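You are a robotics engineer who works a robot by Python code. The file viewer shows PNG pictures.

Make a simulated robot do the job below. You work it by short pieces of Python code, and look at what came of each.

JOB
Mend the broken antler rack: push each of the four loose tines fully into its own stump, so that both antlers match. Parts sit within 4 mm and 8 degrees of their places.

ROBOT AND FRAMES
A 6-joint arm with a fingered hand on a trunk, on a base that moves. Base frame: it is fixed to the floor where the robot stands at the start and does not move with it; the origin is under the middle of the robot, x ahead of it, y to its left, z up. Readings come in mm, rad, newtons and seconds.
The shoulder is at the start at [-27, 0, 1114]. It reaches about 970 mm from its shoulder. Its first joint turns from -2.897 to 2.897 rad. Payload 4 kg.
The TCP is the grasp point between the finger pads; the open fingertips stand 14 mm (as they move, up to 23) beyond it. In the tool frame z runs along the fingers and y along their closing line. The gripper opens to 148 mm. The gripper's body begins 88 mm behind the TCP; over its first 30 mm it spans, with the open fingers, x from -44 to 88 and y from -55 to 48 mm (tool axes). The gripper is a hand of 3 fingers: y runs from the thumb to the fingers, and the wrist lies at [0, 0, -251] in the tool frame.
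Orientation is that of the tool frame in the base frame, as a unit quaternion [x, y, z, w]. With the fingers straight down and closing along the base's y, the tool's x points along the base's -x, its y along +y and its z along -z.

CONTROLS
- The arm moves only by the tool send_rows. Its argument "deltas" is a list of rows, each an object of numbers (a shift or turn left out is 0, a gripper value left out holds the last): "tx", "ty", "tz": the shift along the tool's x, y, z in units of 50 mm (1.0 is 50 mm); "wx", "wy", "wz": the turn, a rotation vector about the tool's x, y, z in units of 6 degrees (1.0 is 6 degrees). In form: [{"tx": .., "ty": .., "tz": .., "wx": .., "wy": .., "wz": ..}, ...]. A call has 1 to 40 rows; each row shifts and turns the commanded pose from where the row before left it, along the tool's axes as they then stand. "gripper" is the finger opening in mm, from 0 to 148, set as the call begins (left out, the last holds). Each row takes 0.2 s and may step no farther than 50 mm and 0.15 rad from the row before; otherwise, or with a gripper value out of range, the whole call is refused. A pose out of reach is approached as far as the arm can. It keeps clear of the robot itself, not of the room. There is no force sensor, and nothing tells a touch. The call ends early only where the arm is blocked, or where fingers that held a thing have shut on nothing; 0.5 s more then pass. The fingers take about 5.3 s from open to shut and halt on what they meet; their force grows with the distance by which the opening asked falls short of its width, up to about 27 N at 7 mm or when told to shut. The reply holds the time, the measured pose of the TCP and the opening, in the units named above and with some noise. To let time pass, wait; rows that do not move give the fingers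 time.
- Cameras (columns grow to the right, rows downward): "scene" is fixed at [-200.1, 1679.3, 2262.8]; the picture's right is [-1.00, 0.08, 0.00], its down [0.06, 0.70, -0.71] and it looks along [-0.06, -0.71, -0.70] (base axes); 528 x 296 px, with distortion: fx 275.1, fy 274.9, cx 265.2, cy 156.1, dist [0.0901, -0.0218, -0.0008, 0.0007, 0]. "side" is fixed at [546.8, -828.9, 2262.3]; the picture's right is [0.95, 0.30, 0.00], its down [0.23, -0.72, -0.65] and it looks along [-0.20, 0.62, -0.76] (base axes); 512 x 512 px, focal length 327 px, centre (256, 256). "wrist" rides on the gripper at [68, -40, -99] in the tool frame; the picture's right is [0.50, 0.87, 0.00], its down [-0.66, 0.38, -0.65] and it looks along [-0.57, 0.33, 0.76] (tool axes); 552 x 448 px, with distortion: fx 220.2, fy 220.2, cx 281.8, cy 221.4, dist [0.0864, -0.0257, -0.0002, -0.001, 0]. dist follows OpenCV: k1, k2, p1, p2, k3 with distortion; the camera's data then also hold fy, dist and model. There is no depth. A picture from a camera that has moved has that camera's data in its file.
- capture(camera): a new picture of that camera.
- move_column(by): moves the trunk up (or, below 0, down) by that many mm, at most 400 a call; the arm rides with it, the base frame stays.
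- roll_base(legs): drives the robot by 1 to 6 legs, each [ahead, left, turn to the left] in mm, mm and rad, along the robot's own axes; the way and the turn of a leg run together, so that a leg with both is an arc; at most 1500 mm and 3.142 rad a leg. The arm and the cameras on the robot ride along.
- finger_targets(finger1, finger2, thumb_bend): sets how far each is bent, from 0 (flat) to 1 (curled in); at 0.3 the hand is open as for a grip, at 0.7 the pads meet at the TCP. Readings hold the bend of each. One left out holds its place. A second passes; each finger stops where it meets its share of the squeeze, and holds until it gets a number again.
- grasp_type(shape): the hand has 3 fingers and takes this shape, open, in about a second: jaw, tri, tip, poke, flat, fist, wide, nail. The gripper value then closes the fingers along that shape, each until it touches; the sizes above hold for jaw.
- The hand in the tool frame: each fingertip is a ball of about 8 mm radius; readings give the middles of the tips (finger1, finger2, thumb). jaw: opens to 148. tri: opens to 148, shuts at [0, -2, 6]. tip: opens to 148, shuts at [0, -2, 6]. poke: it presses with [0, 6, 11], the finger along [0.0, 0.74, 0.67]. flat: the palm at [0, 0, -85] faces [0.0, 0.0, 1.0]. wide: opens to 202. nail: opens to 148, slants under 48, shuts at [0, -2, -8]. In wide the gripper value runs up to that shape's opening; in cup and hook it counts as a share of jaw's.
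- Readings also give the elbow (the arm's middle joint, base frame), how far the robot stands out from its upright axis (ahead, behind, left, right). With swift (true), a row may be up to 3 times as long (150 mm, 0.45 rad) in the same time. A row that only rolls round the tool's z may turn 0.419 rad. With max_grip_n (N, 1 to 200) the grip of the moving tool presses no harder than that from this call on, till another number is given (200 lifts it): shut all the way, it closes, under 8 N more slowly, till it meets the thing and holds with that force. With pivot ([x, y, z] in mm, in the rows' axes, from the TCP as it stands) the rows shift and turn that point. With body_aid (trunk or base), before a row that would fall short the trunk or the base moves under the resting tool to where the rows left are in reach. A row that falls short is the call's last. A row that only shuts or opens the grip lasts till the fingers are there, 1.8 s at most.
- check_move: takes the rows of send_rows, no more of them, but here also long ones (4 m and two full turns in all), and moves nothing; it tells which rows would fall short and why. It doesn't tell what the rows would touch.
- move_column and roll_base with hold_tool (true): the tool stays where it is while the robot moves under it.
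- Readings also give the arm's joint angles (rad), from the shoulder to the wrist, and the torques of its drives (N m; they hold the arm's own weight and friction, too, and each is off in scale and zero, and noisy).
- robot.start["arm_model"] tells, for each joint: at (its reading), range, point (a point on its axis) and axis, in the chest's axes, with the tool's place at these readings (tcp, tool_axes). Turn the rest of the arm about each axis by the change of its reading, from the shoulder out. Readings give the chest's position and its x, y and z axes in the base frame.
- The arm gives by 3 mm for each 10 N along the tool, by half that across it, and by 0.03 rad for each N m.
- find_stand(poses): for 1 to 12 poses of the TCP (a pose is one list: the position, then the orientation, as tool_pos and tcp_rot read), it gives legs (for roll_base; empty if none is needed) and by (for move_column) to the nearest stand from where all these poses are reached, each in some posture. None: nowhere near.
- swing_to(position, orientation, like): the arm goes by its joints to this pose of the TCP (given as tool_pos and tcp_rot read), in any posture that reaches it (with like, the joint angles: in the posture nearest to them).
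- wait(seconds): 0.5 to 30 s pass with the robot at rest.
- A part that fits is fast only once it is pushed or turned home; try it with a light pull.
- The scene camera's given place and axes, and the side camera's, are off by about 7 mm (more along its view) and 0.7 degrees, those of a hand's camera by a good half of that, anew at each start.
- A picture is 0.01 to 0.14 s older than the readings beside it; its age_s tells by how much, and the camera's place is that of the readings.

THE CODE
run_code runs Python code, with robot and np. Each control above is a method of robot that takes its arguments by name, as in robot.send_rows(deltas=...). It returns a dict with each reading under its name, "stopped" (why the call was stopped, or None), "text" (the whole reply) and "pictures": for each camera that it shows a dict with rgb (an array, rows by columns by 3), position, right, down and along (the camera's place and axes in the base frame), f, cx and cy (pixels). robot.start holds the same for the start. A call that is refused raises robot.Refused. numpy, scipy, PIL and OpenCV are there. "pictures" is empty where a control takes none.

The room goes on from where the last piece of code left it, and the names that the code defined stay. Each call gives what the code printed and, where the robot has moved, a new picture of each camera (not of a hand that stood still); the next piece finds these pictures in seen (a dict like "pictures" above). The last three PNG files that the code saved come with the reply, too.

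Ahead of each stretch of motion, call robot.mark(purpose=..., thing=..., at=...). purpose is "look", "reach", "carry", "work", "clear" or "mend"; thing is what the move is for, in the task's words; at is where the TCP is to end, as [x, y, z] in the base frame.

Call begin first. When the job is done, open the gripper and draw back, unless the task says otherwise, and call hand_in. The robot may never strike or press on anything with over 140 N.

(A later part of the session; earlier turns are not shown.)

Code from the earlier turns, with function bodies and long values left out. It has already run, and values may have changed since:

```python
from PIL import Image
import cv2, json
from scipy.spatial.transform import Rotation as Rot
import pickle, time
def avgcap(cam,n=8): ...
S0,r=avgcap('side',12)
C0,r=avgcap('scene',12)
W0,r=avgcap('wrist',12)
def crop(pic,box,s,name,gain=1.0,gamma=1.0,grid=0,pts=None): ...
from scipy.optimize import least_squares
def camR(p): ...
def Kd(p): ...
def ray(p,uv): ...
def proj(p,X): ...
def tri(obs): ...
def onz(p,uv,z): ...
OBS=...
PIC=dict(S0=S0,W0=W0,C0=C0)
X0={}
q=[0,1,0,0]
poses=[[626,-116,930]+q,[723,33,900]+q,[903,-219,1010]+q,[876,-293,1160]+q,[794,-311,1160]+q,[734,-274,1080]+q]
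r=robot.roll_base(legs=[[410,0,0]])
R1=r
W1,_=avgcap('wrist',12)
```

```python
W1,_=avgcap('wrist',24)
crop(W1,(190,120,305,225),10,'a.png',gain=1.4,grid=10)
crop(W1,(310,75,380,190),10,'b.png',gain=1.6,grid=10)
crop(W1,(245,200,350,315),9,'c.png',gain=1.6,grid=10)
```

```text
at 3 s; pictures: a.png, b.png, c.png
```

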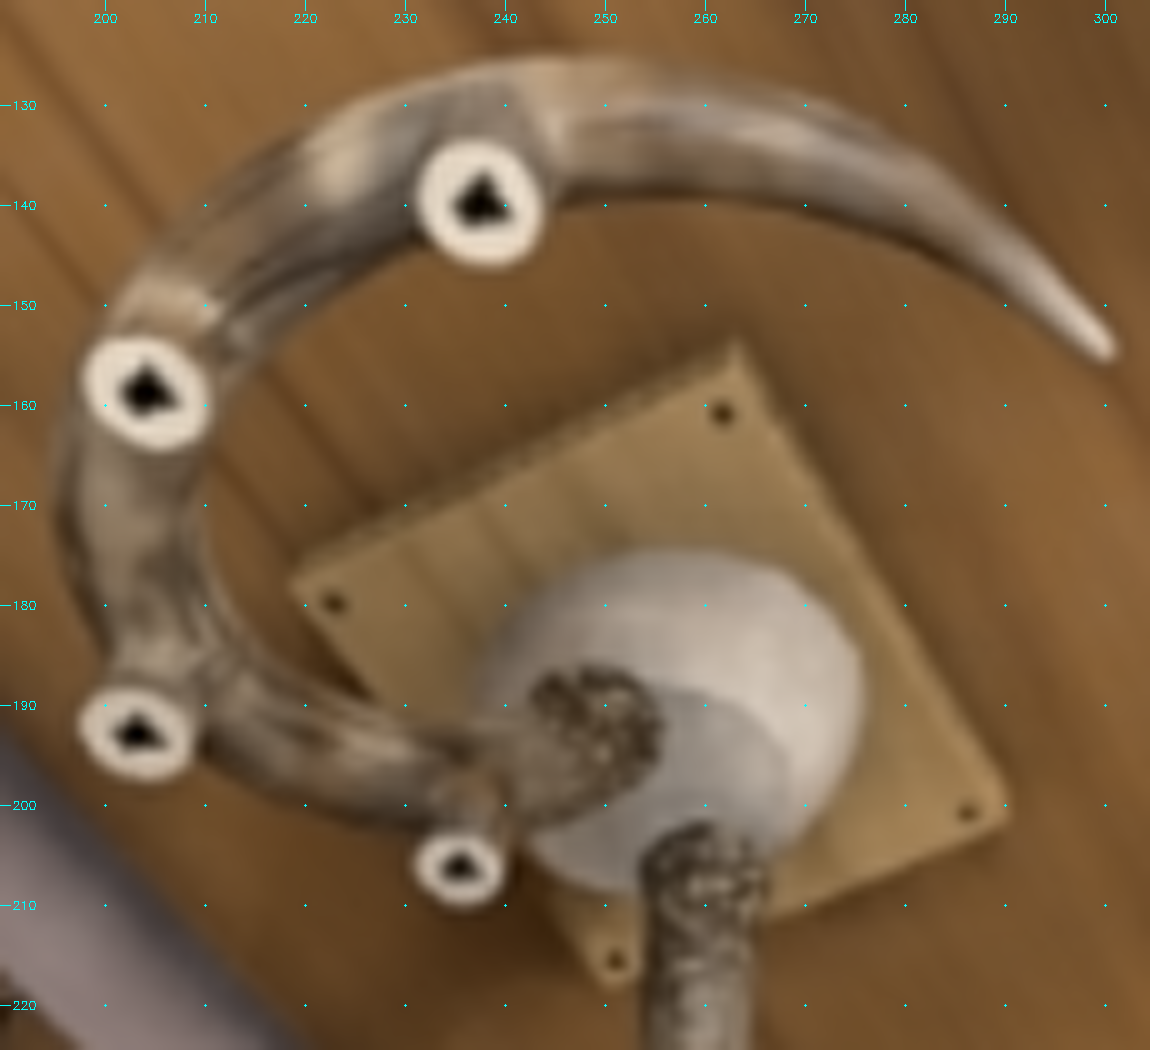

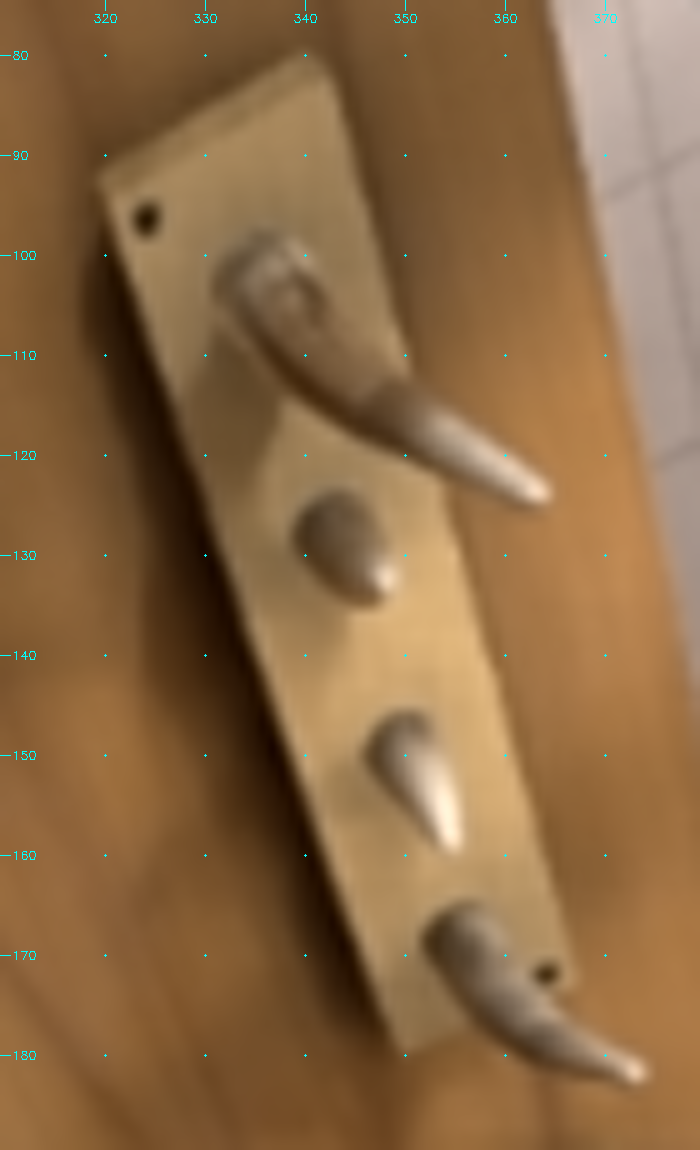

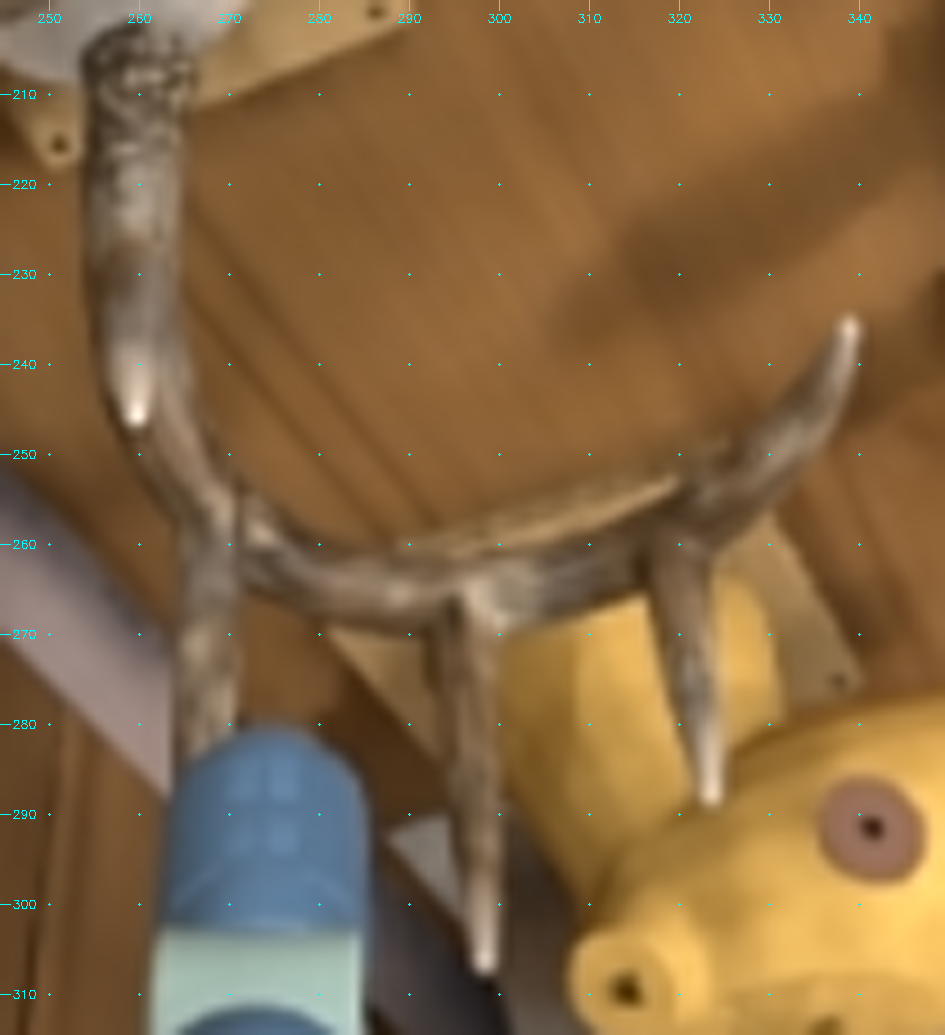

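```python
PIC['W1']=W1
OBS['W1']=dict(s1=(235.4,206.3),s2=(203.1,192.8),s3=(204.1,158.7),s4=(237.5,139.9),At=(363.3,123.6),Bt=(348.1,132.4),Ct=(354.7,158.8),Dt=(373.2,181.7),p1=(261.7,160.8),p2=(286.2,200.8),p3=(251.1,215.6),p4=(222.9,179.8),h1=(324.1,96.3),h2=(364.1,171.7),t1=(259.6,246),t3=(298.4,307),t4=(323.5,288.1),e1=(300,154.3),e2=(338.9,235.5))
for c in OBS:
    for k in ('Ab','Bb','Cb','Db'): OBS[c].pop(k,None)
# nominal mount
def toolpose(r): return np.array(r['tool_pos'],float),Rot.from_quat(r['tcp_rot']).as_matrix()
for rr,w in ((robot.start,robot.start['pictures']['wrist']),(R1,W1)):
    p,R=toolpose(rr); print(R.T@(w['position']-p), np.round(R.T@camR(w),4).T.tolist())
cam_t=np.array([68.4,-39.5,-99.0])
al=np.array([-0.5666,0.3271,0.7563]);al/=np.linalg.norm(al); ri=np.array([0.5,0.8660254,0]); cam_R=np.array([ri,np.cross(al,ri),al]).T
print(cam_R.T)
def corr(p,d,e=None):
    q=dict(p);R=camR(p)
    pos=np.array(p['position'])+R@d[:3]; R=R@Rot.from_rotvec(d[3:]).as_matrix()
    if e is not None:
        pos=pos+e[:3];R=Rot.from_rotvec(e[3:]).as_matrix()@R
    q['position']=pos;q['right'],q['down'],q['along']=R.T;return q
def BA(verbose=True,skip=('C0',)):
    global HE,CP,XX
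    cams=[c for c in OBS if c not in skip]
    names=sorted({k for c in cams for k in OBS[c] if sum(k in OBS[d] for d in cams)>1})
    X=np.array([tri([(PIC[c],OBS[c][k]) for c in cams if k in OBS[c]])[0] for k in names])
    def unpack(x):
        he=x[:6];e=x[6:6+6*len(cams)].reshape(-1,6);X=x[6+6*len(cams):].reshape(-1,3)
        cp={c:(corr(PIC[c],he,e[i]) if c[0]=='W' else corr(PIC[c],e[i])) for i,c in enumerate(cams)}
        return he,e,X,cp
    def res(x):
        he,e,X,cp=unpack(x)
        out=[he/np.array([3,3,4,.005,.005,.005])]
        for i,c in enumerate(cams):
            s=np.array([7,7,12,.01,.01,.01]) if c[0]!='W' else (np.array([1.5,1.5,.7,.002,.002,.003]) if c=='W0' else np.array([.4,.4,.4,.0015,.0015,.0015]))
            out.append(e[i]/s)
            ks=[k for k in OBS[c] if k in names]
            sg=np.array([0.2 if k[0] in 'sph' else 0.6 for k in ks])
            out.append(((proj(cp[c],X[[names.index(k) for k in ks]])-np.array([OBS[c][k] for k in ks]))/sg[:,None]).ravel())
        return np.concatenate(out)
    s=least_squares(res,np.r_[np.zeros(6+6*len(cams)),X.ravel()],x_scale='jac',loss='soft_l1',f_scale=2)
    he,e,X,cp=unpack(s.x);HE=he;CP=cp;XX=dict(zip(names,X))
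    if verbose:
        cov=np.sqrt(np.diag(np.linalg.inv(s.jac.T@s.jac)))
        print('cost',s.cost,'HE',he[:3],np.degrees(he[3:]),'sd',cov[:3],np.degrees(cov[3:6]))
        for i,c in enumerate(cams):
            rs={k:proj(cp[c],XX[k])[0]-OBS[c][k] for k in OBS[c] if k in names}
            print(c,e[i,:3],np.degrees(e[i,3:]),{k:np.round(v,1).tolist() for k,v in rs.items() if np.linalg.norm(v)>0.7})
        for k in names: print(k,XX[k])
BA()
def rect(p,c,half=16,s=10,u=(1,0,0),v=(0,1,0)):
    # picture: right = u, up = v
    g=(np.arange(2*half*s)+.5)/s-half
    U,V=np.meshgrid(g,-g)
    X=np.array(c)+U[...,None]*np.array(u)+V[...,None]*np.array(v)
    uv=proj(p,X.reshape(-1,3)).reshape(len(g),len(g),2).astype(np.float32)
    return cv2.remap(np.asarray(p['rgb']).astype(np.float32),uv[...,0],uv[...,1],cv2.INTER_CUBIC)
def save(a,name,gain=1.): Image.fromarray(np.clip(a*gain,0,255).astype(np.uint8)).save(name)
save(np.vstack([np.hstack([rect(CP[c],XX[k],s=9) for k in ('s1','s2','s3','s4')]) for c in ('W1','W0','S0')]),'a.png',1.3)
```

```text
[  68.7   -36.   -100.31] [[0.4997, 0.8662, 0.0019], [-0.6565, 0.3802, -0.6515], [-0.565, 0.3244, 0.7586]]
[ 69.34 -38.98 -99.44] [[0.4972, 0.8676, 0.0023], [-0.6548, 0.377, -0.6551], [-0.5693, 0.3242, 0.7555]]
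[[ 0.5   0.87  0.  ]
 [-0.65  0.38 -0.65]
 [-0.57  0.33  0.76]]
cost 5.809778842856292 HE [-0.28 -0.78  1.17] [0.04 0.19 0.12] sd [2.92 2.9  3.85] [0.2  0.22 0.22]
S0 [ 0.48 -5.1  -9.55] [-0.2   0.32  0.17] {}
W0 [ 0.43 -0.23 -0.09] [ 0.02 -0.02  0.01] {}
W1 [-0.03  0.01  0.01] [ 0.    0.02 -0.  ] {}
At [626.32 -85.86 990.85]
Bt [661.81 -69.6  922.68]
Ct [705.63  -1.82 894.65]
Dt [714.06  41.66 955.71]
e1 [ 719.52 -161.74 1017.47]
e2 [ 847.26   33.84 1020.67]
h1 [ 639.71 -136.89  850.27]
h2 [732.53  70.38 851.45]
p1 [ 845.84 -190.89  843.84]
p2 [927.53 -65.59 843.92]
p3 [1037.01 -136.35  843.01]
p4 [ 954.4  -262.06  843.58]
s1 [ 918.09 -215.97  982.24]
s2 [ 889.27 -292.13 1019.58]
s3 [ 806.4  -310.73 1033.17]
s4 [ 745.7  -272.19 1032.47]
t1 [ 971.96 -121.69 1025.91]
t2 [1012.93  -73.44 1160.47]
t3 [1005.36    7.4  1137.83]
t4 [ 951.88   49.37 1104.5 ]
at 3 s; pictures: a.png
```

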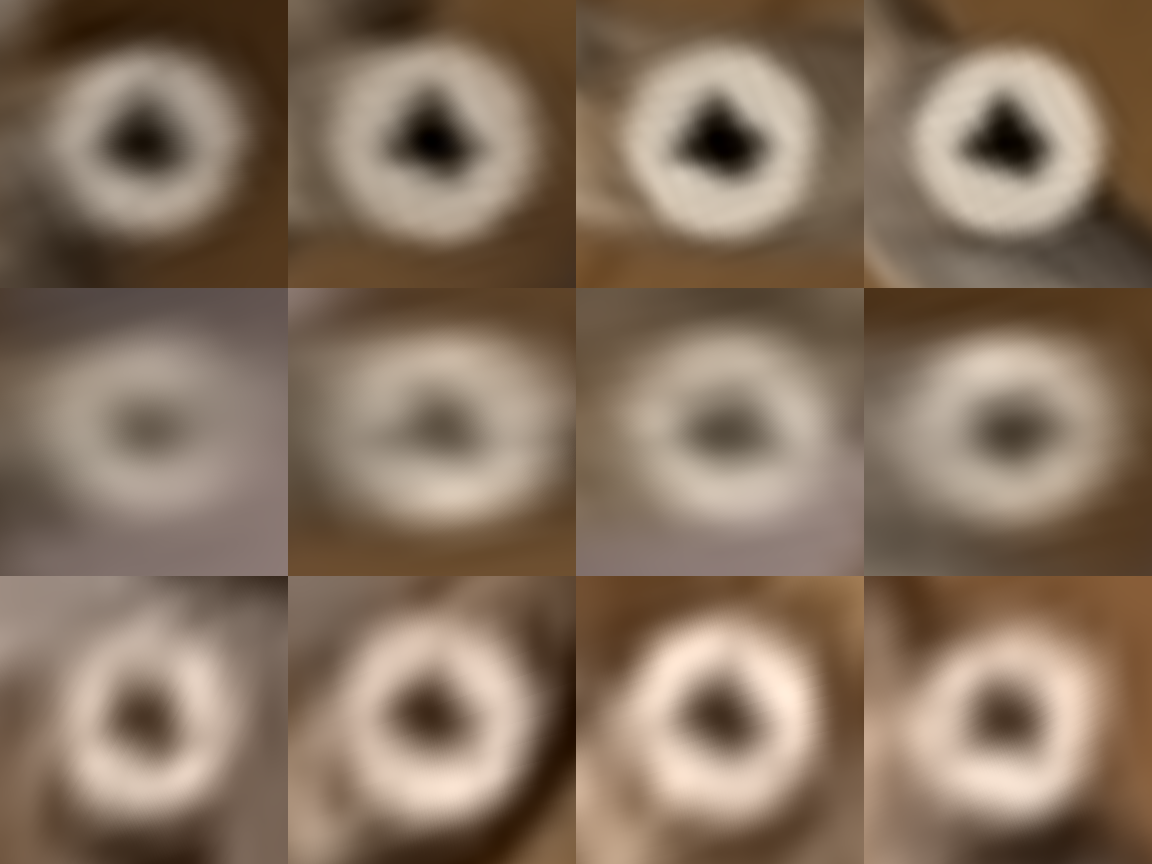

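```python
ps=[robot.capture(camera='wrist') for i in range(6)]
print(ps[0]['taken'])
for p in ps: print(p['pictures']['wrist']['position'],p['pictures']['wrist']['along'].tolist())
BS={k:onz(CP['W1'],uv,850) for k,uv in dict(A=(336,102.5),B=(343.3,128),C=(350,149.5),D=(356,168.5)).items()}
for k in BS:
    d=XX[k+'t']-BS[k];print(k,BS[k],d,np.hypot(*d[:2]),np.degrees(np.arctan2(d[1],d[0])))
def mirror_info():
    global cm,m_,n_,mir
    cm=np.mean([XX['p%d'%i] for i in (1,2,3,4)],0)
    m_=(XX['p2']-XX['p1']+XX['p3']-XX['p4']);n2=(XX['p4']-XX['p1']+XX['p3']-XX['p2']);m_=m_+np.array([-n2[1],n2[0],0]);m_[2]=0;m_/=np.linalg.norm(m_);n_=np.array([m_[1],-m_[0],0])
    mir=lambda X:X-2*((X-cm)@m_)*m_
    print(cm,m_,np.degrees(np.arctan2(m_[1],m_[0])),mir(XX['e2'])-XX['e1'])
    for i in '1234':
        d=mir(XX['t'+i])-XX['s'+i];print(i,d,np.hypot(*d[:2]),np.degrees(np.arctan2(d[1],d[0])))
mirror_info()
S1,_=avgcap('side',6)
crop(S1,(300,255,400,365),10,'a.png',gain=1.3,grid=10)
```

```text
[ 584.9 -278.9 1410.9] [0.5691, 0.3235, -0.756]
[ 584.9 -278.9 1410.9] [0.5691, 0.3235, -0.756]
[ 584.9 -278.9 1410.9] [0.5691, 0.3235, -0.756]
[ 584.9 -278.9 1410.9] [0.5691, 0.3235, -0.756]
[ 584.9 -278.9 1410.9] [0.5691, 0.3235, -0.756]
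[ 584.9 -278.9 1410.9] [0.5691, 0.3235, -0.756]
A [ 636.48 -106.3   850.  ] [-10.16  20.44 140.85] 22.823382932401355 116.42276392188921
B [670.57 -55.77 850.  ] [ -8.77 -13.83  72.68] 16.375039680620457 -122.37474483485016
C [703.29  -5.5  850.  ] [ 2.34  3.68 44.65] 4.360933923483388 57.48873074754961
D [736.3   45.13 850.  ] [-22.24  -3.47 105.71] 22.509784575485906 -171.14047776308712
[ 941.19 -163.72  843.59] [0.55 0.84 0.  ] 56.859845356808506 [3.01 4.55 3.2 ]
1 [-3.    7.17 43.67] 7.776113510089571 112.72806993995357
2 [ -1.88  26.42 140.89] 26.483314170034074 94.06109268504193
3 [  3.94  19.43 104.66] 19.821271280857317 78.53076394902702
4 [ 4.7  12.96 72.03] 13.783630252493703 70.07549700378853
at 3 s; pictures: a.png
```

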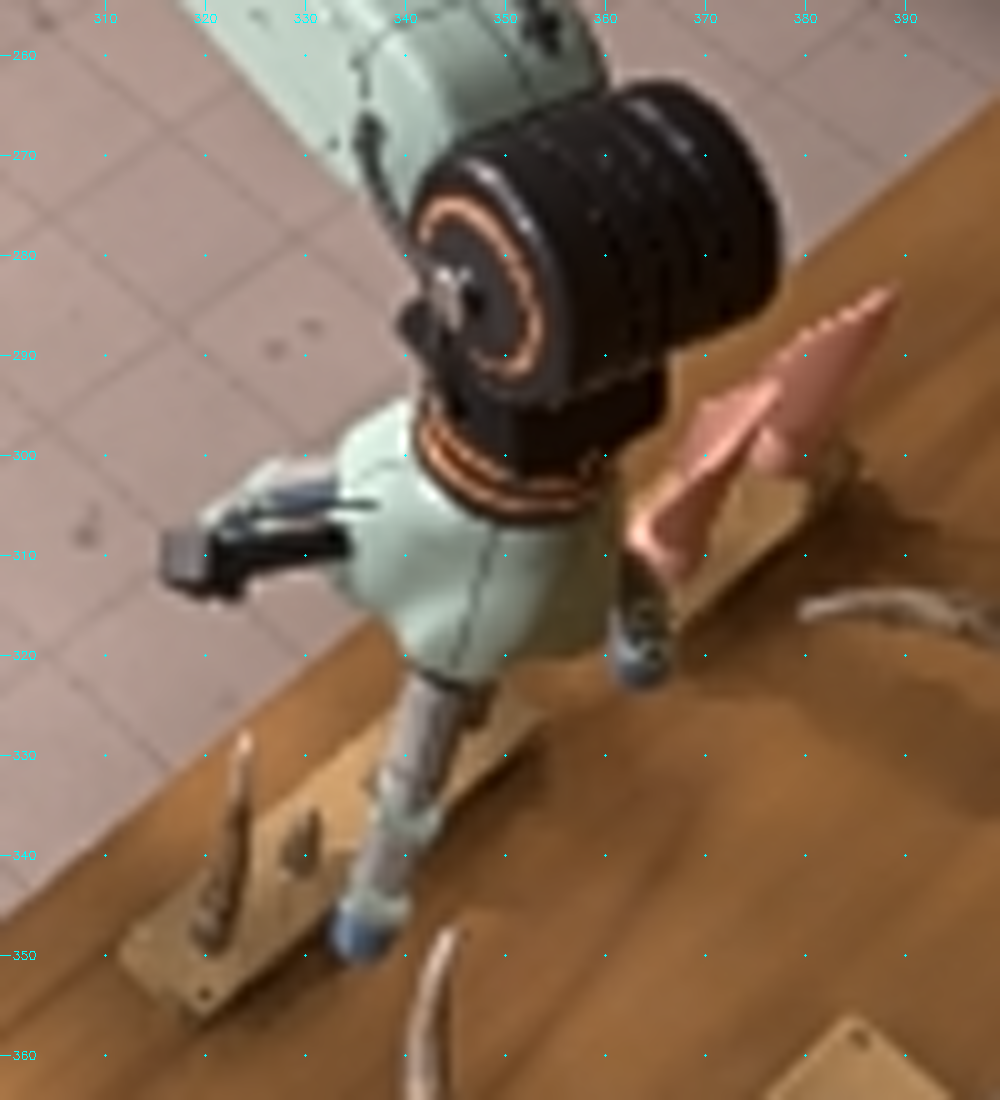

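```python
from scipy.spatial.transform import Slerp
R_down=Rot.from_quat([0,1,0,0]).as_matrix()
def Rz(a): return Rot.from_euler('z',a,degrees=True).as_matrix()
def Rpsi(psi): return Rz(psi-210)@R_down
CMD=[np.array([654.2,-240,1311.4]),Rpsi(210-0.27)]
LOG=[]
def rows_from(poses):
    p,R=CMD;rows=[]
    for p2,R2 in poses:
        t=R.T@(p2-p)/50;w=np.degrees(Rot.from_matrix(R.T@R2).as_rotvec())/6
        rows.append(dict(tx=float(t[0]),ty=float(t[1]),tz=float(t[2]),wx=float(w[0]),wy=float(w[1]),wz=float(w[2])));p,R=p2,R2
    return rows
def ease(n):
    if n<4: return np.arange(1,n+1)/n
    v=np.minimum(1,np.minimum(np.arange(n)+1,n-np.arange(n))/3.);return np.cumsum(v)/v.sum()
def line(p2,R2=None,step=30,n=None):
    p,R=CMD;p2=np.array(p2,float);R2=R if R2 is None else R2
    rv=Rot.from_matrix(R2@R.T).as_rotvec()
    if n is None:
        n=int(np.ceil(max(np.linalg.norm(p2-p)/step,np.linalg.norm(rv)/0.13,1)))
        if n>=4:n+=2
    return [(p+(p2-p)*s,Rot.from_rotvec(rv*s).as_matrix()@R) for s in ease(n)]
def show(r):
    p,R=toolpose(r)
    print('stopped',r['stopped'],'t',r['time_s'],'pos',p,'err',p-CMD[0],'roterr',np.degrees(Rot.from_matrix(R@CMD[1].T).as_rotvec()),'open',r['opening'])
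    print(' tips',r['fingertips'],'bend',r['bend']);print(' q',r['joint angles'],'tau',r['joint torques'],'chest',r['chest position'])
def run(poses,**kw):
    global LAST
    r=robot.send_rows(deltas=rows_from(poses),**kw)
    CMD[0],CMD[1]=poses[-1][0].copy(),poses[-1][1].copy();LAST=r
    LOG.append(({k:v for k,v in r.items() if k!='pictures'},CMD[0].copy(),CMD[1].copy()))
    show(r)
    if r['stopped']: print(r['text'])
    return r
def snap(name,n=12):
    W,_=avgcap('wrist',n);W['read']={k:v for k,v in LAST.items() if k!='pictures'};W['cmd']=(CMD[0].copy(),CMD[1].copy());PIC[name]=W;return W
pD=np.array([733,44,990.])
pm=CMD[0]+0.5*(pD-CMD[0])
print(robot.check_move(deltas=rows_from([(pD,Rpsi(210)),(pD-[0,0,110],Rpsi(210))]))['text'])
robot.mark(purpose="reach",thing="loose tine (second longest)",at=[734,45,882])
r=run(line(pm,Rpsi(210)),gripper=90)
W=snap('W2',16)
crop(W,(0,0,552,448),2,'a.png',gain=1.5,grid=50,pts=proj(corr(W,HE),list(XX.values())))
```

```text
would fall short: row 1 (row 1: the arm would meet the robot's body; short by 357.0 mm and 0.0 rad; another posture of the arm reaches the last pose; with body_aid the robot looks for a place from which the rows are in reach)
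fingertips at the last pose, as now bent (base frame): [[661.0, 85.0, 874.0], [803.0, 85.0, 875.0], [732.0, -38.0, 875.0]]
stopped None t 4.2 pos [ 667.1 -188.6 1254.5] err [-26.5 -90.6 103.8] roterr [ 0.11  0.11 -0.23] open 90.0
 tips [[41.2, 23.9, 5.6], [-41.7, 24.2, 5.3], [0.0, -56.1, 5.9]] bend [0.48, 0.48, 0.43]
 q [0.674, -0.22, 0.0, 1.74, 0.089, 1.51, -2.244] tau [1.09, -8.03, -0.36, -6.89, 0.02, -0.12, -0.07] chest [346.4, -0.1, 1118.1]
at 4 s; pictures: scene, wrist, side, a.png
```

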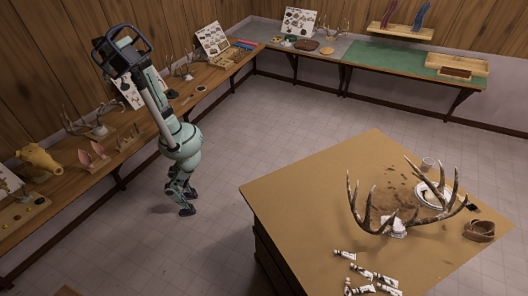

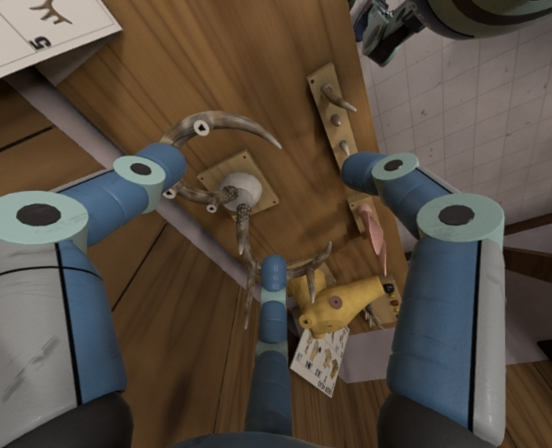

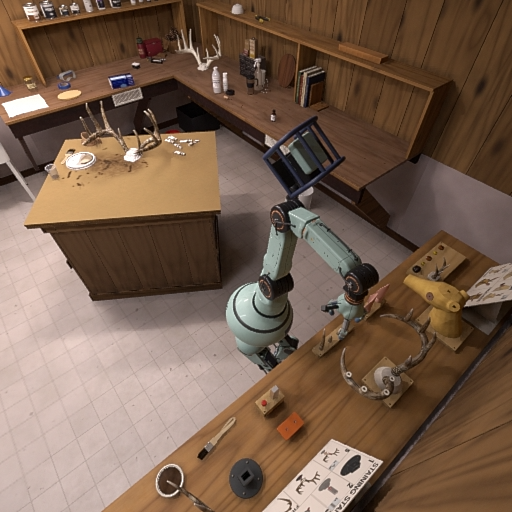

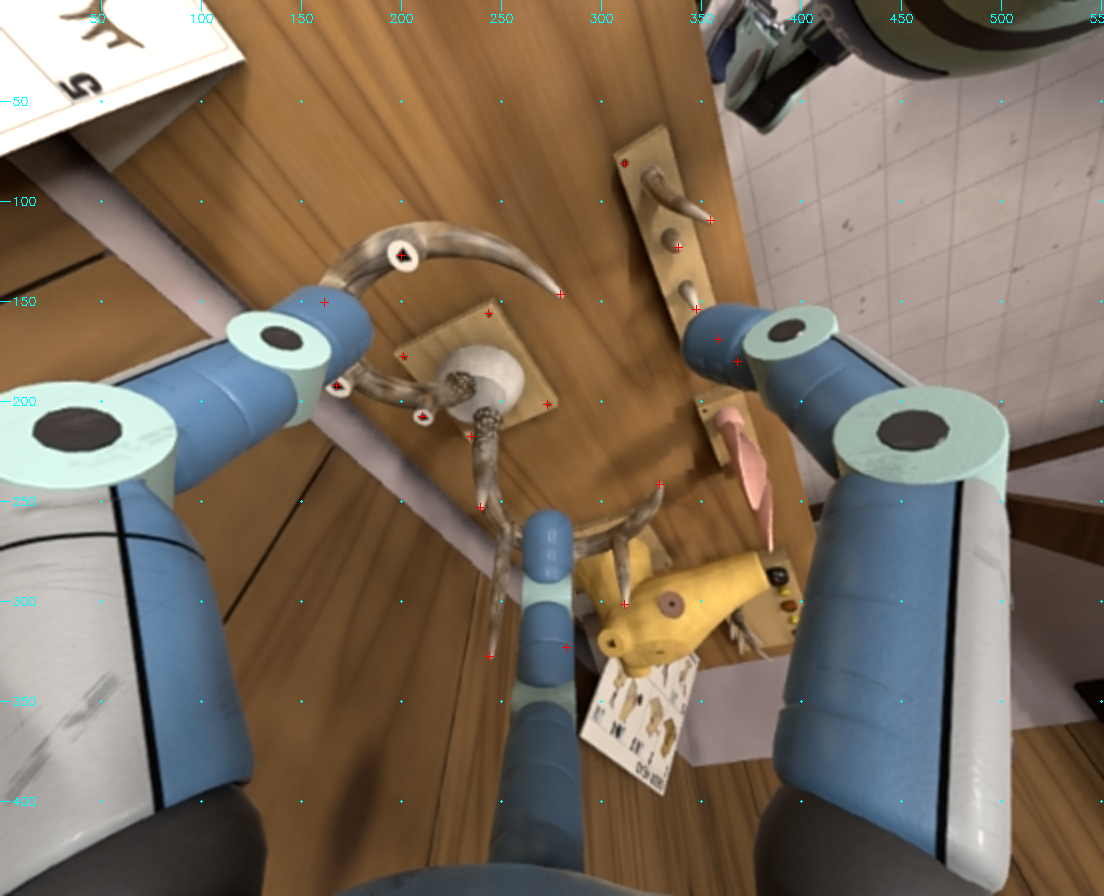

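```python
print(r['text'])
AM=robot.start['arm_model']
def fk_chest(q):
    p=np.array(AM['tcp']);R=np.array(AM['tool_axes']).T
    for i in reversed(range(7)):
        a=np.array(AM['axis'][i])
        if np.linalg.norm(a)<.1: continue
        Q=Rot.from_rotvec(a/np.linalg.norm(a)*(q[i]-AM['at'][i])).as_matrix();o=np.array(AM['point'][i])
        p=Q@(p-o)+o;R=Q@R
    return p,R
def fk(q,rd):
    p,R=fk_chest(q);C=np.array(rd['chest axes']).T
    return C@p+rd['chest position'],C@R
def ik(p,R,rd,q0=None):
    q0=np.array(rd['joint angles'] if q0 is None else q0)
    def f(q):
        a,B=fk(q,rd);return np.r_[a-p,300*Rot.from_matrix(B@R.T).as_rotvec(),q[2]]
    s=least_squares(f,q0);return s.x
print(fk(r['joint angles'],r))
CMD[0]=np.array(r['tool_pos'],float)
for s in np.linspace(0.1,1,10):
    p=CMD[0]+s*(pD-CMD[0])
    print(p,ik(p,Rpsi(210),r),robot.check_move(deltas=rows_from([(p,Rpsi(210))]))['text'].split('\n')[0][:200])
```

```text
time_s: 4.2
tool_pos: [667.1, -188.6, 1254.5]
tcp_rot: [0.002, 1.0, 0.001, -0.001]
opening: 90.0
shape: jaw
bend: [0.48, 0.48, 0.43]
fingertips: [[41.2, 23.9, 5.6], [-41.7, 24.2, 5.3], [0.0, -56.1, 5.9]]
joint angles: [0.674, -0.22, 0.0, 1.74, 0.089, 1.51, -2.244]
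joint torques: [1.09, -8.03, -0.36, -6.89, 0.02, -0.12, -0.07]
elbow: [394.0, 30.0, 1488.9]
out of reach, approached as far as the arm can: row 4 (row 4: the arm would meet the robot's body; short by 5.0 mm and 0.0 rad)
joints allow a turn about the tool's z of: [5.236, -0.698]
trunk travel left (down, up): [-265.0, 52.0]
robot x, y, heading: [404.9, 1.5, -0.005]
stands out: [337.0, 285.0, 360.0, 268.0]
chest position: [346.4, -0.1, 1118.1]
chest axes: [[0.9898, -0.0054, -0.1422], [0.0054, 1.0, 0.0], [0.1422, -0.0008, 0.9898]]
(array([ 667.05, -188.18, 1254.8 ]), array([[-1.  ,  0.01, -0.  ],
       [ 0.01,  1.  ,  0.  ],
       [ 0.  ,  0.  , -1.  ]]))
[ 673.69 -165.34 1228.05] [ 0.59 -0.24 -0.    1.83  0.08  1.43 -2.17] every row is in reach
[ 680.28 -142.08 1201.6 ] [ 0.5  -0.26  0.    1.92  0.07  1.36 -2.09] every row is in reach
[ 686.87 -118.82 1175.15] [ 0.42 -0.26 -0.    1.99  0.06  1.28 -2.01] every row is in reach
[ 693.46  -95.56 1148.7 ] [ 0.33 -0.25  0.    2.06  0.05  1.2  -1.92] every row is in reach
[ 700.05  -72.3  1122.25] [ 0.24 -0.23 -0.    2.11  0.04  1.12 -1.83] every row is in reach
[ 706.64  -49.04 1095.8 ] [ 0.16 -0.2  -0.    2.16  0.03  1.04 -1.75] would fall short: row 1 (row 1: the arm would meet the robot's body; short by 215.0 mm and 0.0 rad; another posture of the arm reaches the last pose; with body_aid the robot looks for a place from whi
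[ 713.23  -25.78 1069.35] [ 0.08 -0.15  0.    2.2   0.01  0.95 -1.66] would fall short: row 1 (row 1: the arm would meet the robot's body; short by 251.0 mm and 0.0 rad; another posture of the arm reaches the last pose; with body_aid the robot looks for a place from whi
[ 719.82   -2.52 1042.9 ] [ 0.   -0.1  -0.    2.22  0.    0.87 -1.58] every row is in reach
[ 726.41   20.74 1016.45] [-0.07 -0.04  0.    2.24 -0.01  0.79 -1.5 ] every row is in reach
[733.  44. 990.] [-0.14  0.04  0.    2.25 -0.03  0.72 -1.42] every row is in reach
at 4 s; pictures: scene, wrist, side
```

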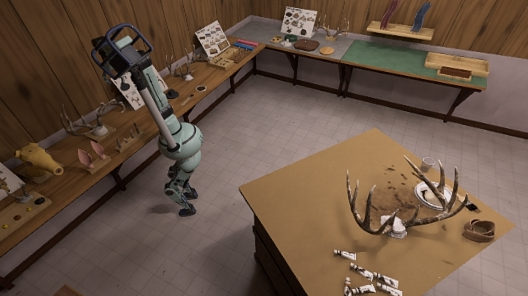

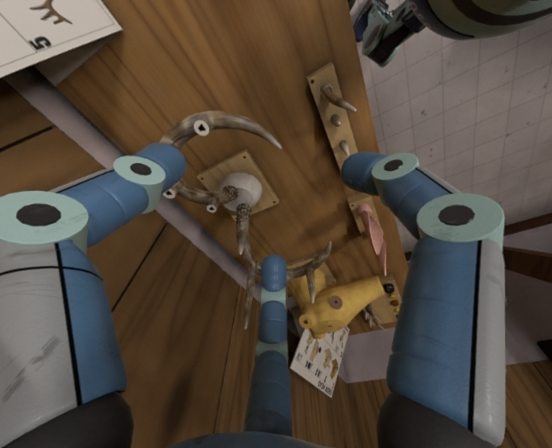

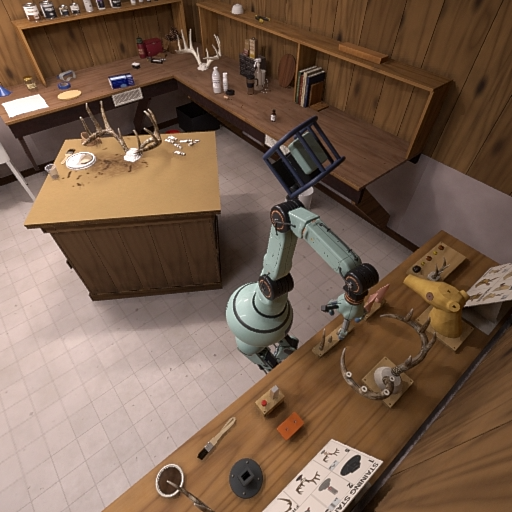

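```python
def ok(poses):
    t=robot.check_move(deltas=rows_from(poses))['text'].split('\n')[0]
    return t
via=(np.array([770,-100,1150.]),Rpsi(210))
for k,psi in (('A',177),('B',25),('C',117),('D',210)):
    for z in (875,920,960,1000,1050,1100,1150):
        p=np.r_[BS[k][:2],z]
        print(k,z,ik(p,Rpsi(psi),r,[0,0,0,2,0,1,0]),ok([via,(via[0],Rpsi((psi+210)/2)),(via[0],Rpsi(psi)),(p,Rpsi(psi))])[:110])
for k,psi in (('s1',172),('s2',155),('s3',100),('s4',217)):
    for dz in (25,80,140):
        p=XX[k]+[0,0,dz]
        print(k,dz,ik(p,Rpsi(psi),r,[0,0,0,2,0,1,0]),ok([via,(p,Rpsi(psi))])[:110])
```

```text
A 875 [ 0.39  0.22  0.    2.56  0.23  0.24 -1.6 ] every row is in reach
A 920 [ 0.4   0.06  0.    2.54  0.14  0.41 -1.52] every row is in reach
A 960 [ 0.4  -0.06 -0.    2.51  0.11  0.56 -1.49] every row is in reach
A 1000 [ 0.41 -0.16  0.    2.46  0.09  0.71 -1.48] every row is in reach
A 1050 [ 0.42 -0.26 -0.    2.39  0.08  0.89 -1.47] every row is in reach
A 1100 [ 0.44 -0.33 -0.    2.29  0.07  1.06 -1.47] every row is in reach
A 1150 [ 0.45 -0.38  0.    2.18  0.07  1.22 -1.47] every row is in reach
B 875 [ 0.18  0.23 -0.    2.5   0.1   0.27  1.38] every row is in reach
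B 920 [0.19 0.09 0.   2.49 0.06 0.43 1.41] every row is in reach
B 960 [ 0.19 -0.02  0.    2.46  0.05  0.57  1.42] every row is in reach
B 1000 [ 0.2  -0.12  0.    2.41  0.04  0.71  1.43] every row is in reach
B 1050 [ 0.2  -0.22 -0.    2.34  0.04  0.89  1.43] every row is in reach
B 1100 [ 0.21 -0.29 -0.    2.24  0.03  1.05  1.43] every row is in reach
B 1150 [ 0.21 -0.34 -0.    2.13  0.03  1.21  1.43] every row is in reach
C 875 [ 0.01  0.27 -0.    2.42  0.    0.32  0.03] every row is in reach
C 920 [ 0.01  0.14 -0.    2.4   0.    0.46  0.03] every row is in reach
C 960 [0.01 0.03 0.   2.37 0.   0.59 0.03] every row is in reach
C 1000 [ 0.01 -0.06  0.    2.33  0.    0.73  0.03] every row is in reach
C 1050 [ 0.01 -0.15 -0.    2.26  0.    0.89  0.03] every row is in reach
C 1100 [ 0.01 -0.22  0.    2.17  0.    1.05  0.03] every row is in reach
C 1150 [ 0.01 -0.27 -0.    2.06  0.    1.2   0.03] every row is in reach
D 875 [-0.13  0.32  0.    2.3  -0.05  0.38 -1.4 ] every row is in reach
D 920 [-0.13  0.2   0.    2.29 -0.04  0.51 -1.41] every row is in reach
D 960 [-0.14  0.11  0.    2.26 -0.03  0.63 -1.41] every row is in reach
D 1000 [-0.14  0.02  0.    2.22 -0.03  0.75 -1.42] every row is in reach
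D 1050 [-0.14 -0.06  0.    2.16 -0.03  0.91 -1.42] every row is in reach
D 1100 [-0.15 -0.13  0.    2.07 -0.02  1.06 -1.42] every row is in reach
D 1150 [-0.15 -0.17 -0.    1.97 -0.02  1.2  -1.42] every row is in reach
s1 25 [ 0.39  0.53 -0.    1.4   0.06  1.09 -1.33] every row is in reach
s1 80 [ 0.4   0.48 -0.    1.32  0.06  1.21 -1.33] every row is in reach
s1 140 [ 0.4   0.45  0.    1.19  0.06  1.37 -1.32] every row is in reach
s2 25 [ 0.54  0.52 -0.    1.31  0.08  1.19 -1.18] every row is in reach
s2 80 [ 0.55  0.49  0.    1.21  0.08  1.32 -1.18] every row is in reach
s2 140 [ 0.55  0.48  0.    1.05  0.08  1.49 -1.17] every row is in reach
s3 25 [ 0.66  0.36  0.    1.56  0.1   1.11 -0.35] every row is in reach
s3 80 [ 0.67  0.32  0.    1.46  0.09  1.25 -0.35] every row is in reach
s3 140 [ 0.68  0.29  0.    1.33  0.09  1.41 -0.34] every row is in reach
s4 25 [ 0.67  0.18 -0.    1.84  0.1   1.01 -2.42] every row is in reach
s4 80 [ 0.68  0.13  0.    1.74  0.1   1.16 -2.42] every row is in reach
s4 140 [ 0.7   0.1  -0.    1.61  0.09  1.32 -2.41] every row is in reach
at 4 s; pictures: scene, wrist, side
```

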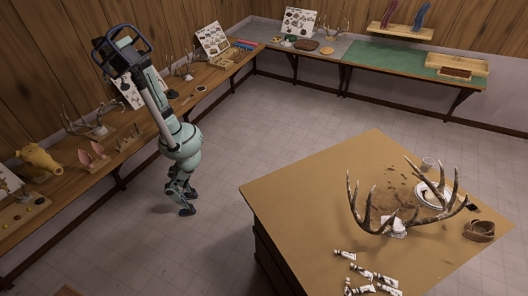

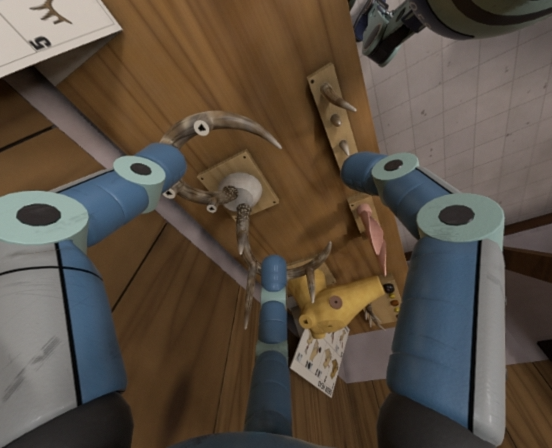

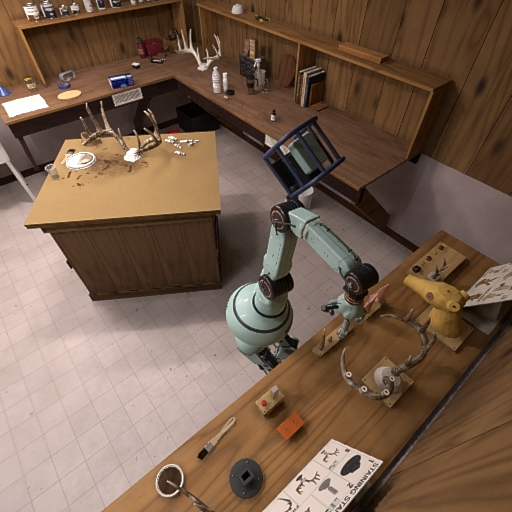

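```python
TC=dict(PIC['W2']);TC['position']=cam_t;TC['right'],TC['down'],TC['along']=cam_R.T
def onplane(p,uv,n,d):
    o,v=ray(p,uv);n=np.array(n);return o+v*(d-o@n)/(v@n)
for uv in [(77.5,142),(50.5,214),(140,168),(38,214),(0,214),(87,214)]:
    print(uv,onplane(TC,uv,[1,0,0],9))
print(proj(TC,r['fingertips']),proj(TC,[[0,0,0],[0,0,30],[0,0,50]]))
def plan_ok(fn):
    for i in range(8):
        poses=fn(i)
        t=ok(poses)
        if t.startswith('every row'): return poses
        print('retry',i,t[:120])
    raise RuntimeError('no path')
def go(p2,R2=None,step=30,n=None,**kw):
    n0=len(line(p2,R2,step,n))
    return run(plan_ok(lambda i:line(p2,R2,step,n0+i)),**kw)
def tiles(W,names,name='a.png',h=12,s=10,gain=1.5,cols=5,cam=None,mark=True):
    cam=corr(W,HE) if cam is None else cam
    out=[]
    A=np.pad(np.asarray(W['rgb']).astype(np.float32),((50,50),(50,50),(0,0)))
    for k in names:
        uv=proj(cam,XX[k])[0] if isinstance(k,str) else np.array(k[1],float)
        if isinstance(k,str) and (XX[k]-cam['position'])@cam['along']<0.5*np.linalg.norm(XX[k]-cam['position']): continue
        lab=k if isinstance(k,str) else k[0]
        if not(0<=uv[0]<552 and 0<=uv[1]<448): continue
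        x,y=np.round(uv).astype(int)
        a=cv2.resize(A[y+50-h:y+50+h,x+50-h:x+50+h],None,fx=s,fy=s,interpolation=cv2.INTER_CUBIC)
        a=np.clip(a*gain,0,255).astype(np.uint8).copy()
        for i in range(-h//5*5,h,5):
            for j in range(-h//5*5,h,5): cv2.circle(a,(int((h+i+.5)*s),int((h+j+.5)*s)),2 if i==j==0 else 1,(0,255,255),-1)
        if mark: cv2.drawMarker(a,(int((uv[0]-x+h+.5)*s),int((uv[1]-y+h+.5)*s)),(255,0,0),cv2.MARKER_CROSS,8,1)
        cv2.putText(a,f'{lab} {x},{y}',(2,14),0,0.5,(255,255,0),1);out.append(a)
    while len(out)%cols: out.append(out[0]*0)
    Image.fromarray(np.vstack([np.hstack(out[i:i+cols]) for i in range(0,len(out),cols)])).save(name)
tiles(PIC['W2'],list(XX))
```

```text
(77.5, 142) [  9.   -82.09 -24.58]
(50.5, 214) [  9.   -70.38 -54.63]
(140, 168) [  9.   -64.13 -24.39]
(38, 214) [  9.   -72.06 -55.68]
(0, 214) [  9.   -76.76 -58.6 ]
(87, 214) [  9.   -64.94 -51.24]
[[361.8  169.77]
 [281.95 259.48]
 [184.76 161.28]] [[281.82 212.64]
 [281.81 184.93]
 [281.8  170.6 ]]
at 4 s; pictures: a.png
```

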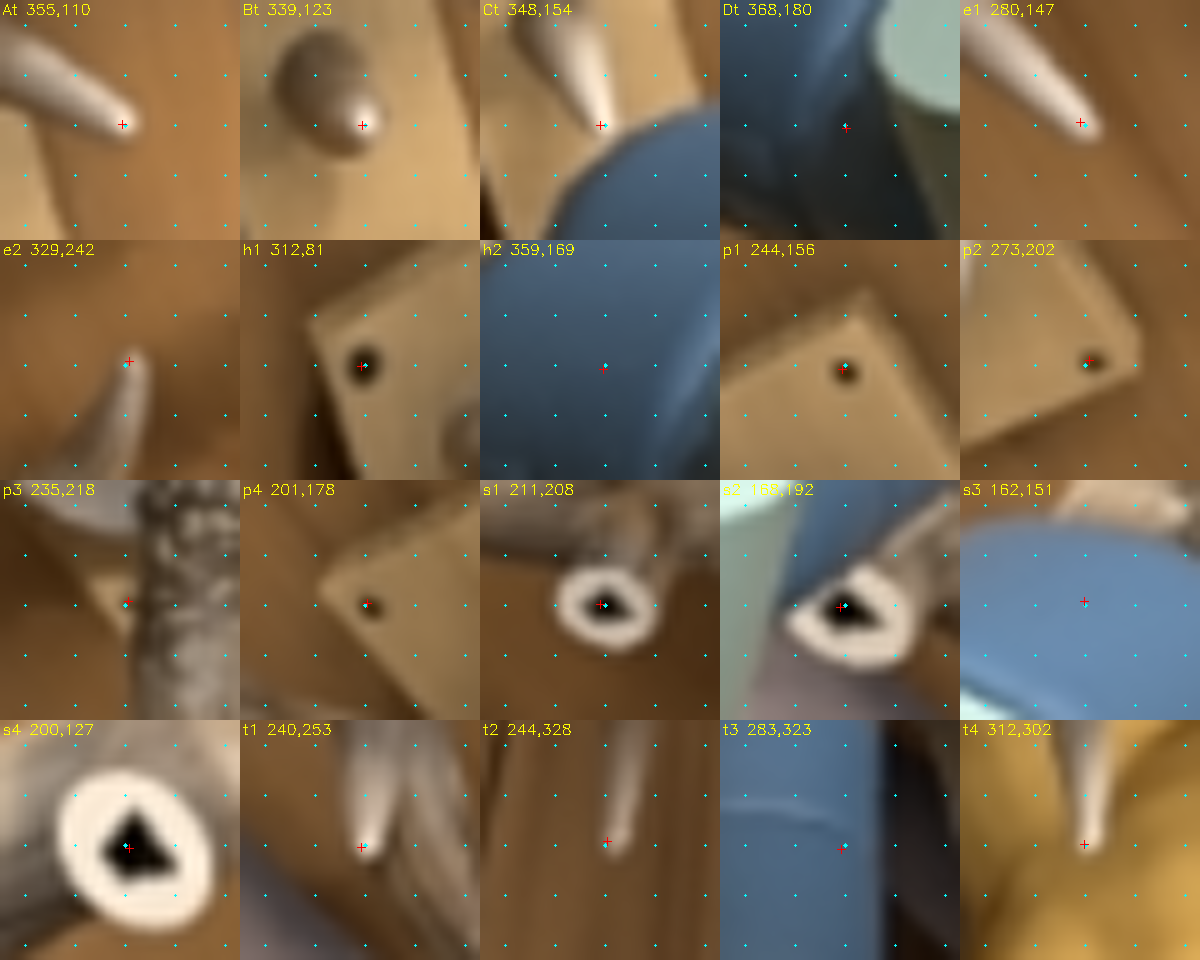

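```python
r=go([716,-30,1075],Rpsi(210),gripper=60)
W=snap('W3',16)
crop(W,(0,0,552,448),2,'a.png',gain=1.5,grid=50,pts=proj(corr(W,HE),list(XX.values())))
tiles(W,list(XX),'b.png')
```

```text
retry 0 would fall short: row 1, 2, 3, 4, 5, 6, 7, 8, 9, 10, 11 (row 1: the arm would meet the robot's body; short by 9.0 mm and
retry 1 would fall short: row 1, 2 (row 1: the arm would meet the robot's body; short by 8.0 mm and 0.0 rad; another posture of 
retry 2 would fall short: row 1, 2 (row 1: the arm would meet the robot's body; short by 7.0 mm and 0.0 rad; another posture of 
retry 3 would fall short: row 1, 2 (row 1: the arm would meet the robot's body; short by 7.0 mm and 0.0 rad; another posture of 
retry 4 would fall short: row 1, 2, 3, 4, 5, 6, 7 (row 1: the arm would meet the robot's body; short by 6.0 mm and 0.0 rad; anot
retry 5 would fall short: row 1 (row 1: the arm would meet the robot's body; short by 6.0 mm and 0.0 rad; another posture of the
retry 6 would fall short: row 1 (row 1: the arm would meet the robot's body; short by 5.0 mm and 0.0 rad; another posture of the
retry 7 would fall short: row 1, 2, 3, 4, 5, 6, 7, 8, 9, 10, 11, 12, 13, 14, 15, 16 (row 1: the arm would meet the robot's body;
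Traceback (most recent call last):
  File "code13", line 2, in <module>
    r=go([716,-30,1075],Rpsi(210),gripper=60)
  File "code12", line 17, in go
    return run(plan_ok(lambda i:line(p2,R2,step,n0+i)),**kw)
               ~~~~~~~^^^^^^^^^^^^^^^^^^^^^^^^^^^^^^^^
  File "code12", line 14, in plan_ok
    raise RuntimeError('no path')
RuntimeError: no path
at 4 s; pictures: scene, wrist, side
```

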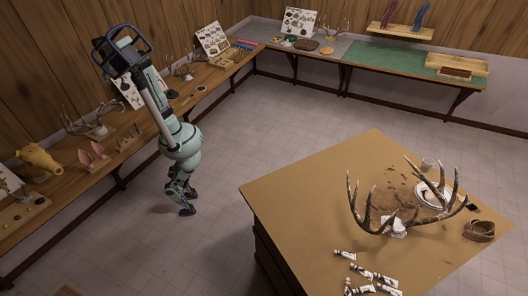

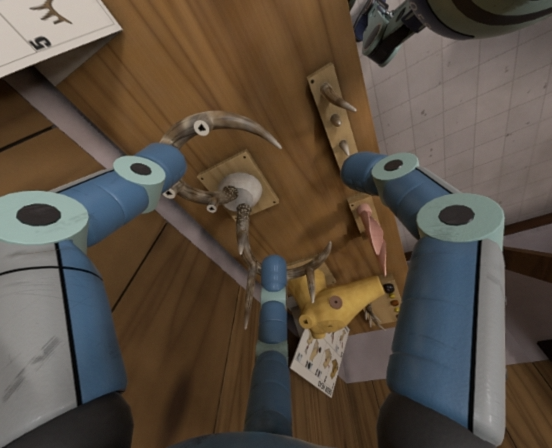

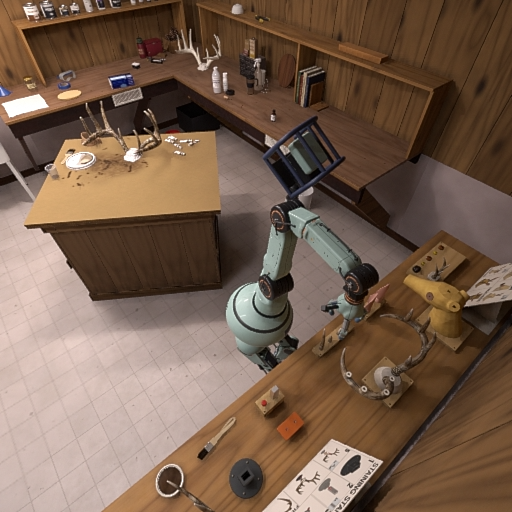

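```python
t0=time.time()
for d in [(10,0,0),(10,5,-5),(7,7,-7),(5,7,-7),(3,7,-7),(0,7,0),(0,0,-7),(0,0,7),(-5,0,0),(0,-7,0)]:
    print(d,ok([(CMD[0]+d,Rpsi(210))])[:100])
def bez(ctrl,R2=None,step=30,n=None,rot_range=(0,1)):
    from scipy.special import comb
    P=np.array([CMD[0]]+[np.array(c,float) for c in ctrl]);R=CMD[1];R2=R if R2 is None else R2
    t=np.linspace(0,1,400);k=len(P)-1
    C=sum(comb(k,i)*((1-t)**(k-i)*t**i)[:,None]*P[i] for i in range(k+1))
    L=np.r_[0,np.cumsum(np.linalg.norm(np.diff(C,axis=0),axis=1))]
    rv=Rot.from_matrix(R2@R.T).as_rotvec()
    if n is None: n=int(np.ceil(max(L[-1]/step,np.linalg.norm(rv)/0.13/(rot_range[1]-rot_range[0]))))+2
    out=[]
    for s in ease(n):
        u=np.clip((s-rot_range[0])/(rot_range[1]-rot_range[0]),0,1)
        out.append((np.array([np.interp(s*L[-1],L,C[:,j]) for j in range(3)]),Rot.from_rotvec(rv*u).as_matrix()@R))
    return out
for c in ([710,-120,1170],[730,-130,1170],[750,-140,1170]):
    print(c,ok(bez([c,[725,-30,1075]],Rpsi(210)))[:120])
for k,psi in (('A',177),('B',25),('C',117),('D',210)):
    ps=[via,(via[0],Rpsi((psi+210)/2)),(via[0],Rpsi(psi))]+[(np.r_[BS[k][:2],z],Rpsi(psi)) for z in np.arange(880,1130,8.)]
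    print(k,ok(ps)[:200])
print(time.time()-t0)
```

```text
(10, 0, 0) every row is in reach
(10, 5, -5) every row is in reach
(7, 7, -7) every row is in reach
(5, 7, -7) every row is in reach
(3, 7, -7) every row is in reach
(0, 7, 0) would fall short: row 1 (row 1: the arm would meet the robot's body; short by 7.0 mm and 0.0 rad; th
(0, 0, -7) would fall short: row 1 (row 1: the arm would meet the robot's body; short by 5.0 mm and 0.0 rad; an
(0, 0, 7) every row is in reach
(-5, 0, 0) would fall short: row 1 (row 1: the arm would meet the robot's body; short by 5.0 mm and 0.0 rad; th
(0, -7, 0) every row is in reach
[710, -120, 1170] every row is in reach
[730, -130, 1170] every row is in reach
[750, -140, 1170] every row is in reach
A every row is in reach
B every row is in reach
C every row is in reach
D every row is in reach
0.9290676116943359
at 4 s; pictures: scene, wrist, side
```

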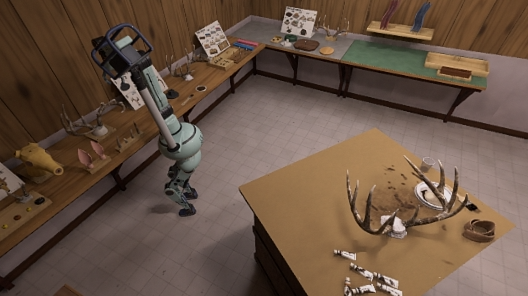

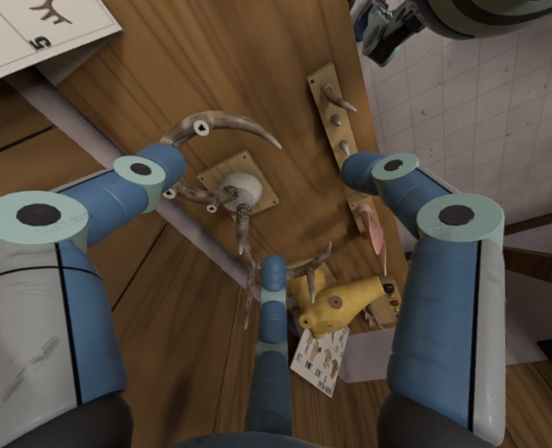

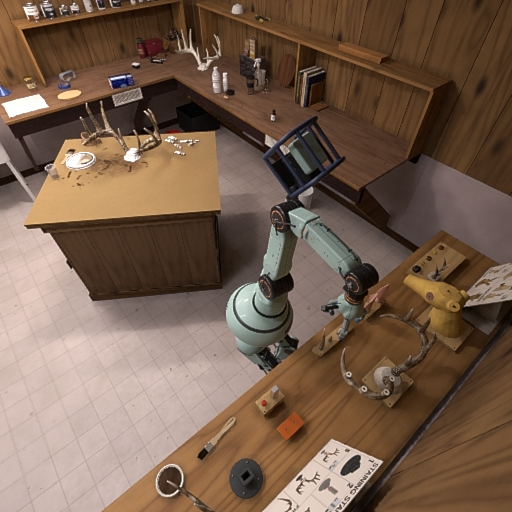

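```python
def gob(ctrl,R2=None,step=30,rot_range=(0,1),**kw):
    n0=len(bez(ctrl,R2,step,rot_range=rot_range))
    return run(plan_ok(lambda i:bez(ctrl,R2,step,n0+i,rot_range)),**kw)
r=gob([[712,-120,1170],[722,-30,1075]],Rpsi(210),gripper=60)
W=snap('W3',16)
crop(W,(0,0,552,448),2,'a.png',gain=1.5,grid=50,pts=proj(corr(W,HE),list(XX.values())))
tiles(W,list(XX),'b.png')
```

```text
stopped None t 6.8 pos [ 722.1  -31.  1074.8] err [ 0.1 -1.  -0.2] roterr [ 0.    0.11 -0.23] open 60.3
 tips [[32.1, 18.9, 6.0], [-32.5, 19.2, 6.8], [0.3, -38.1, 6.2]] bend [0.54, 0.54, 0.54]
 q [0.089, -0.138, 0.0, 2.161, 0.014, 0.976, -1.667] tau [0.59, -9.8, -0.29, -6.07, -0.02, -0.23, -0.07] chest [346.4, 0.0, 1118.1]
at 7 s; pictures: scene, wrist, side, a.png, b.png
```

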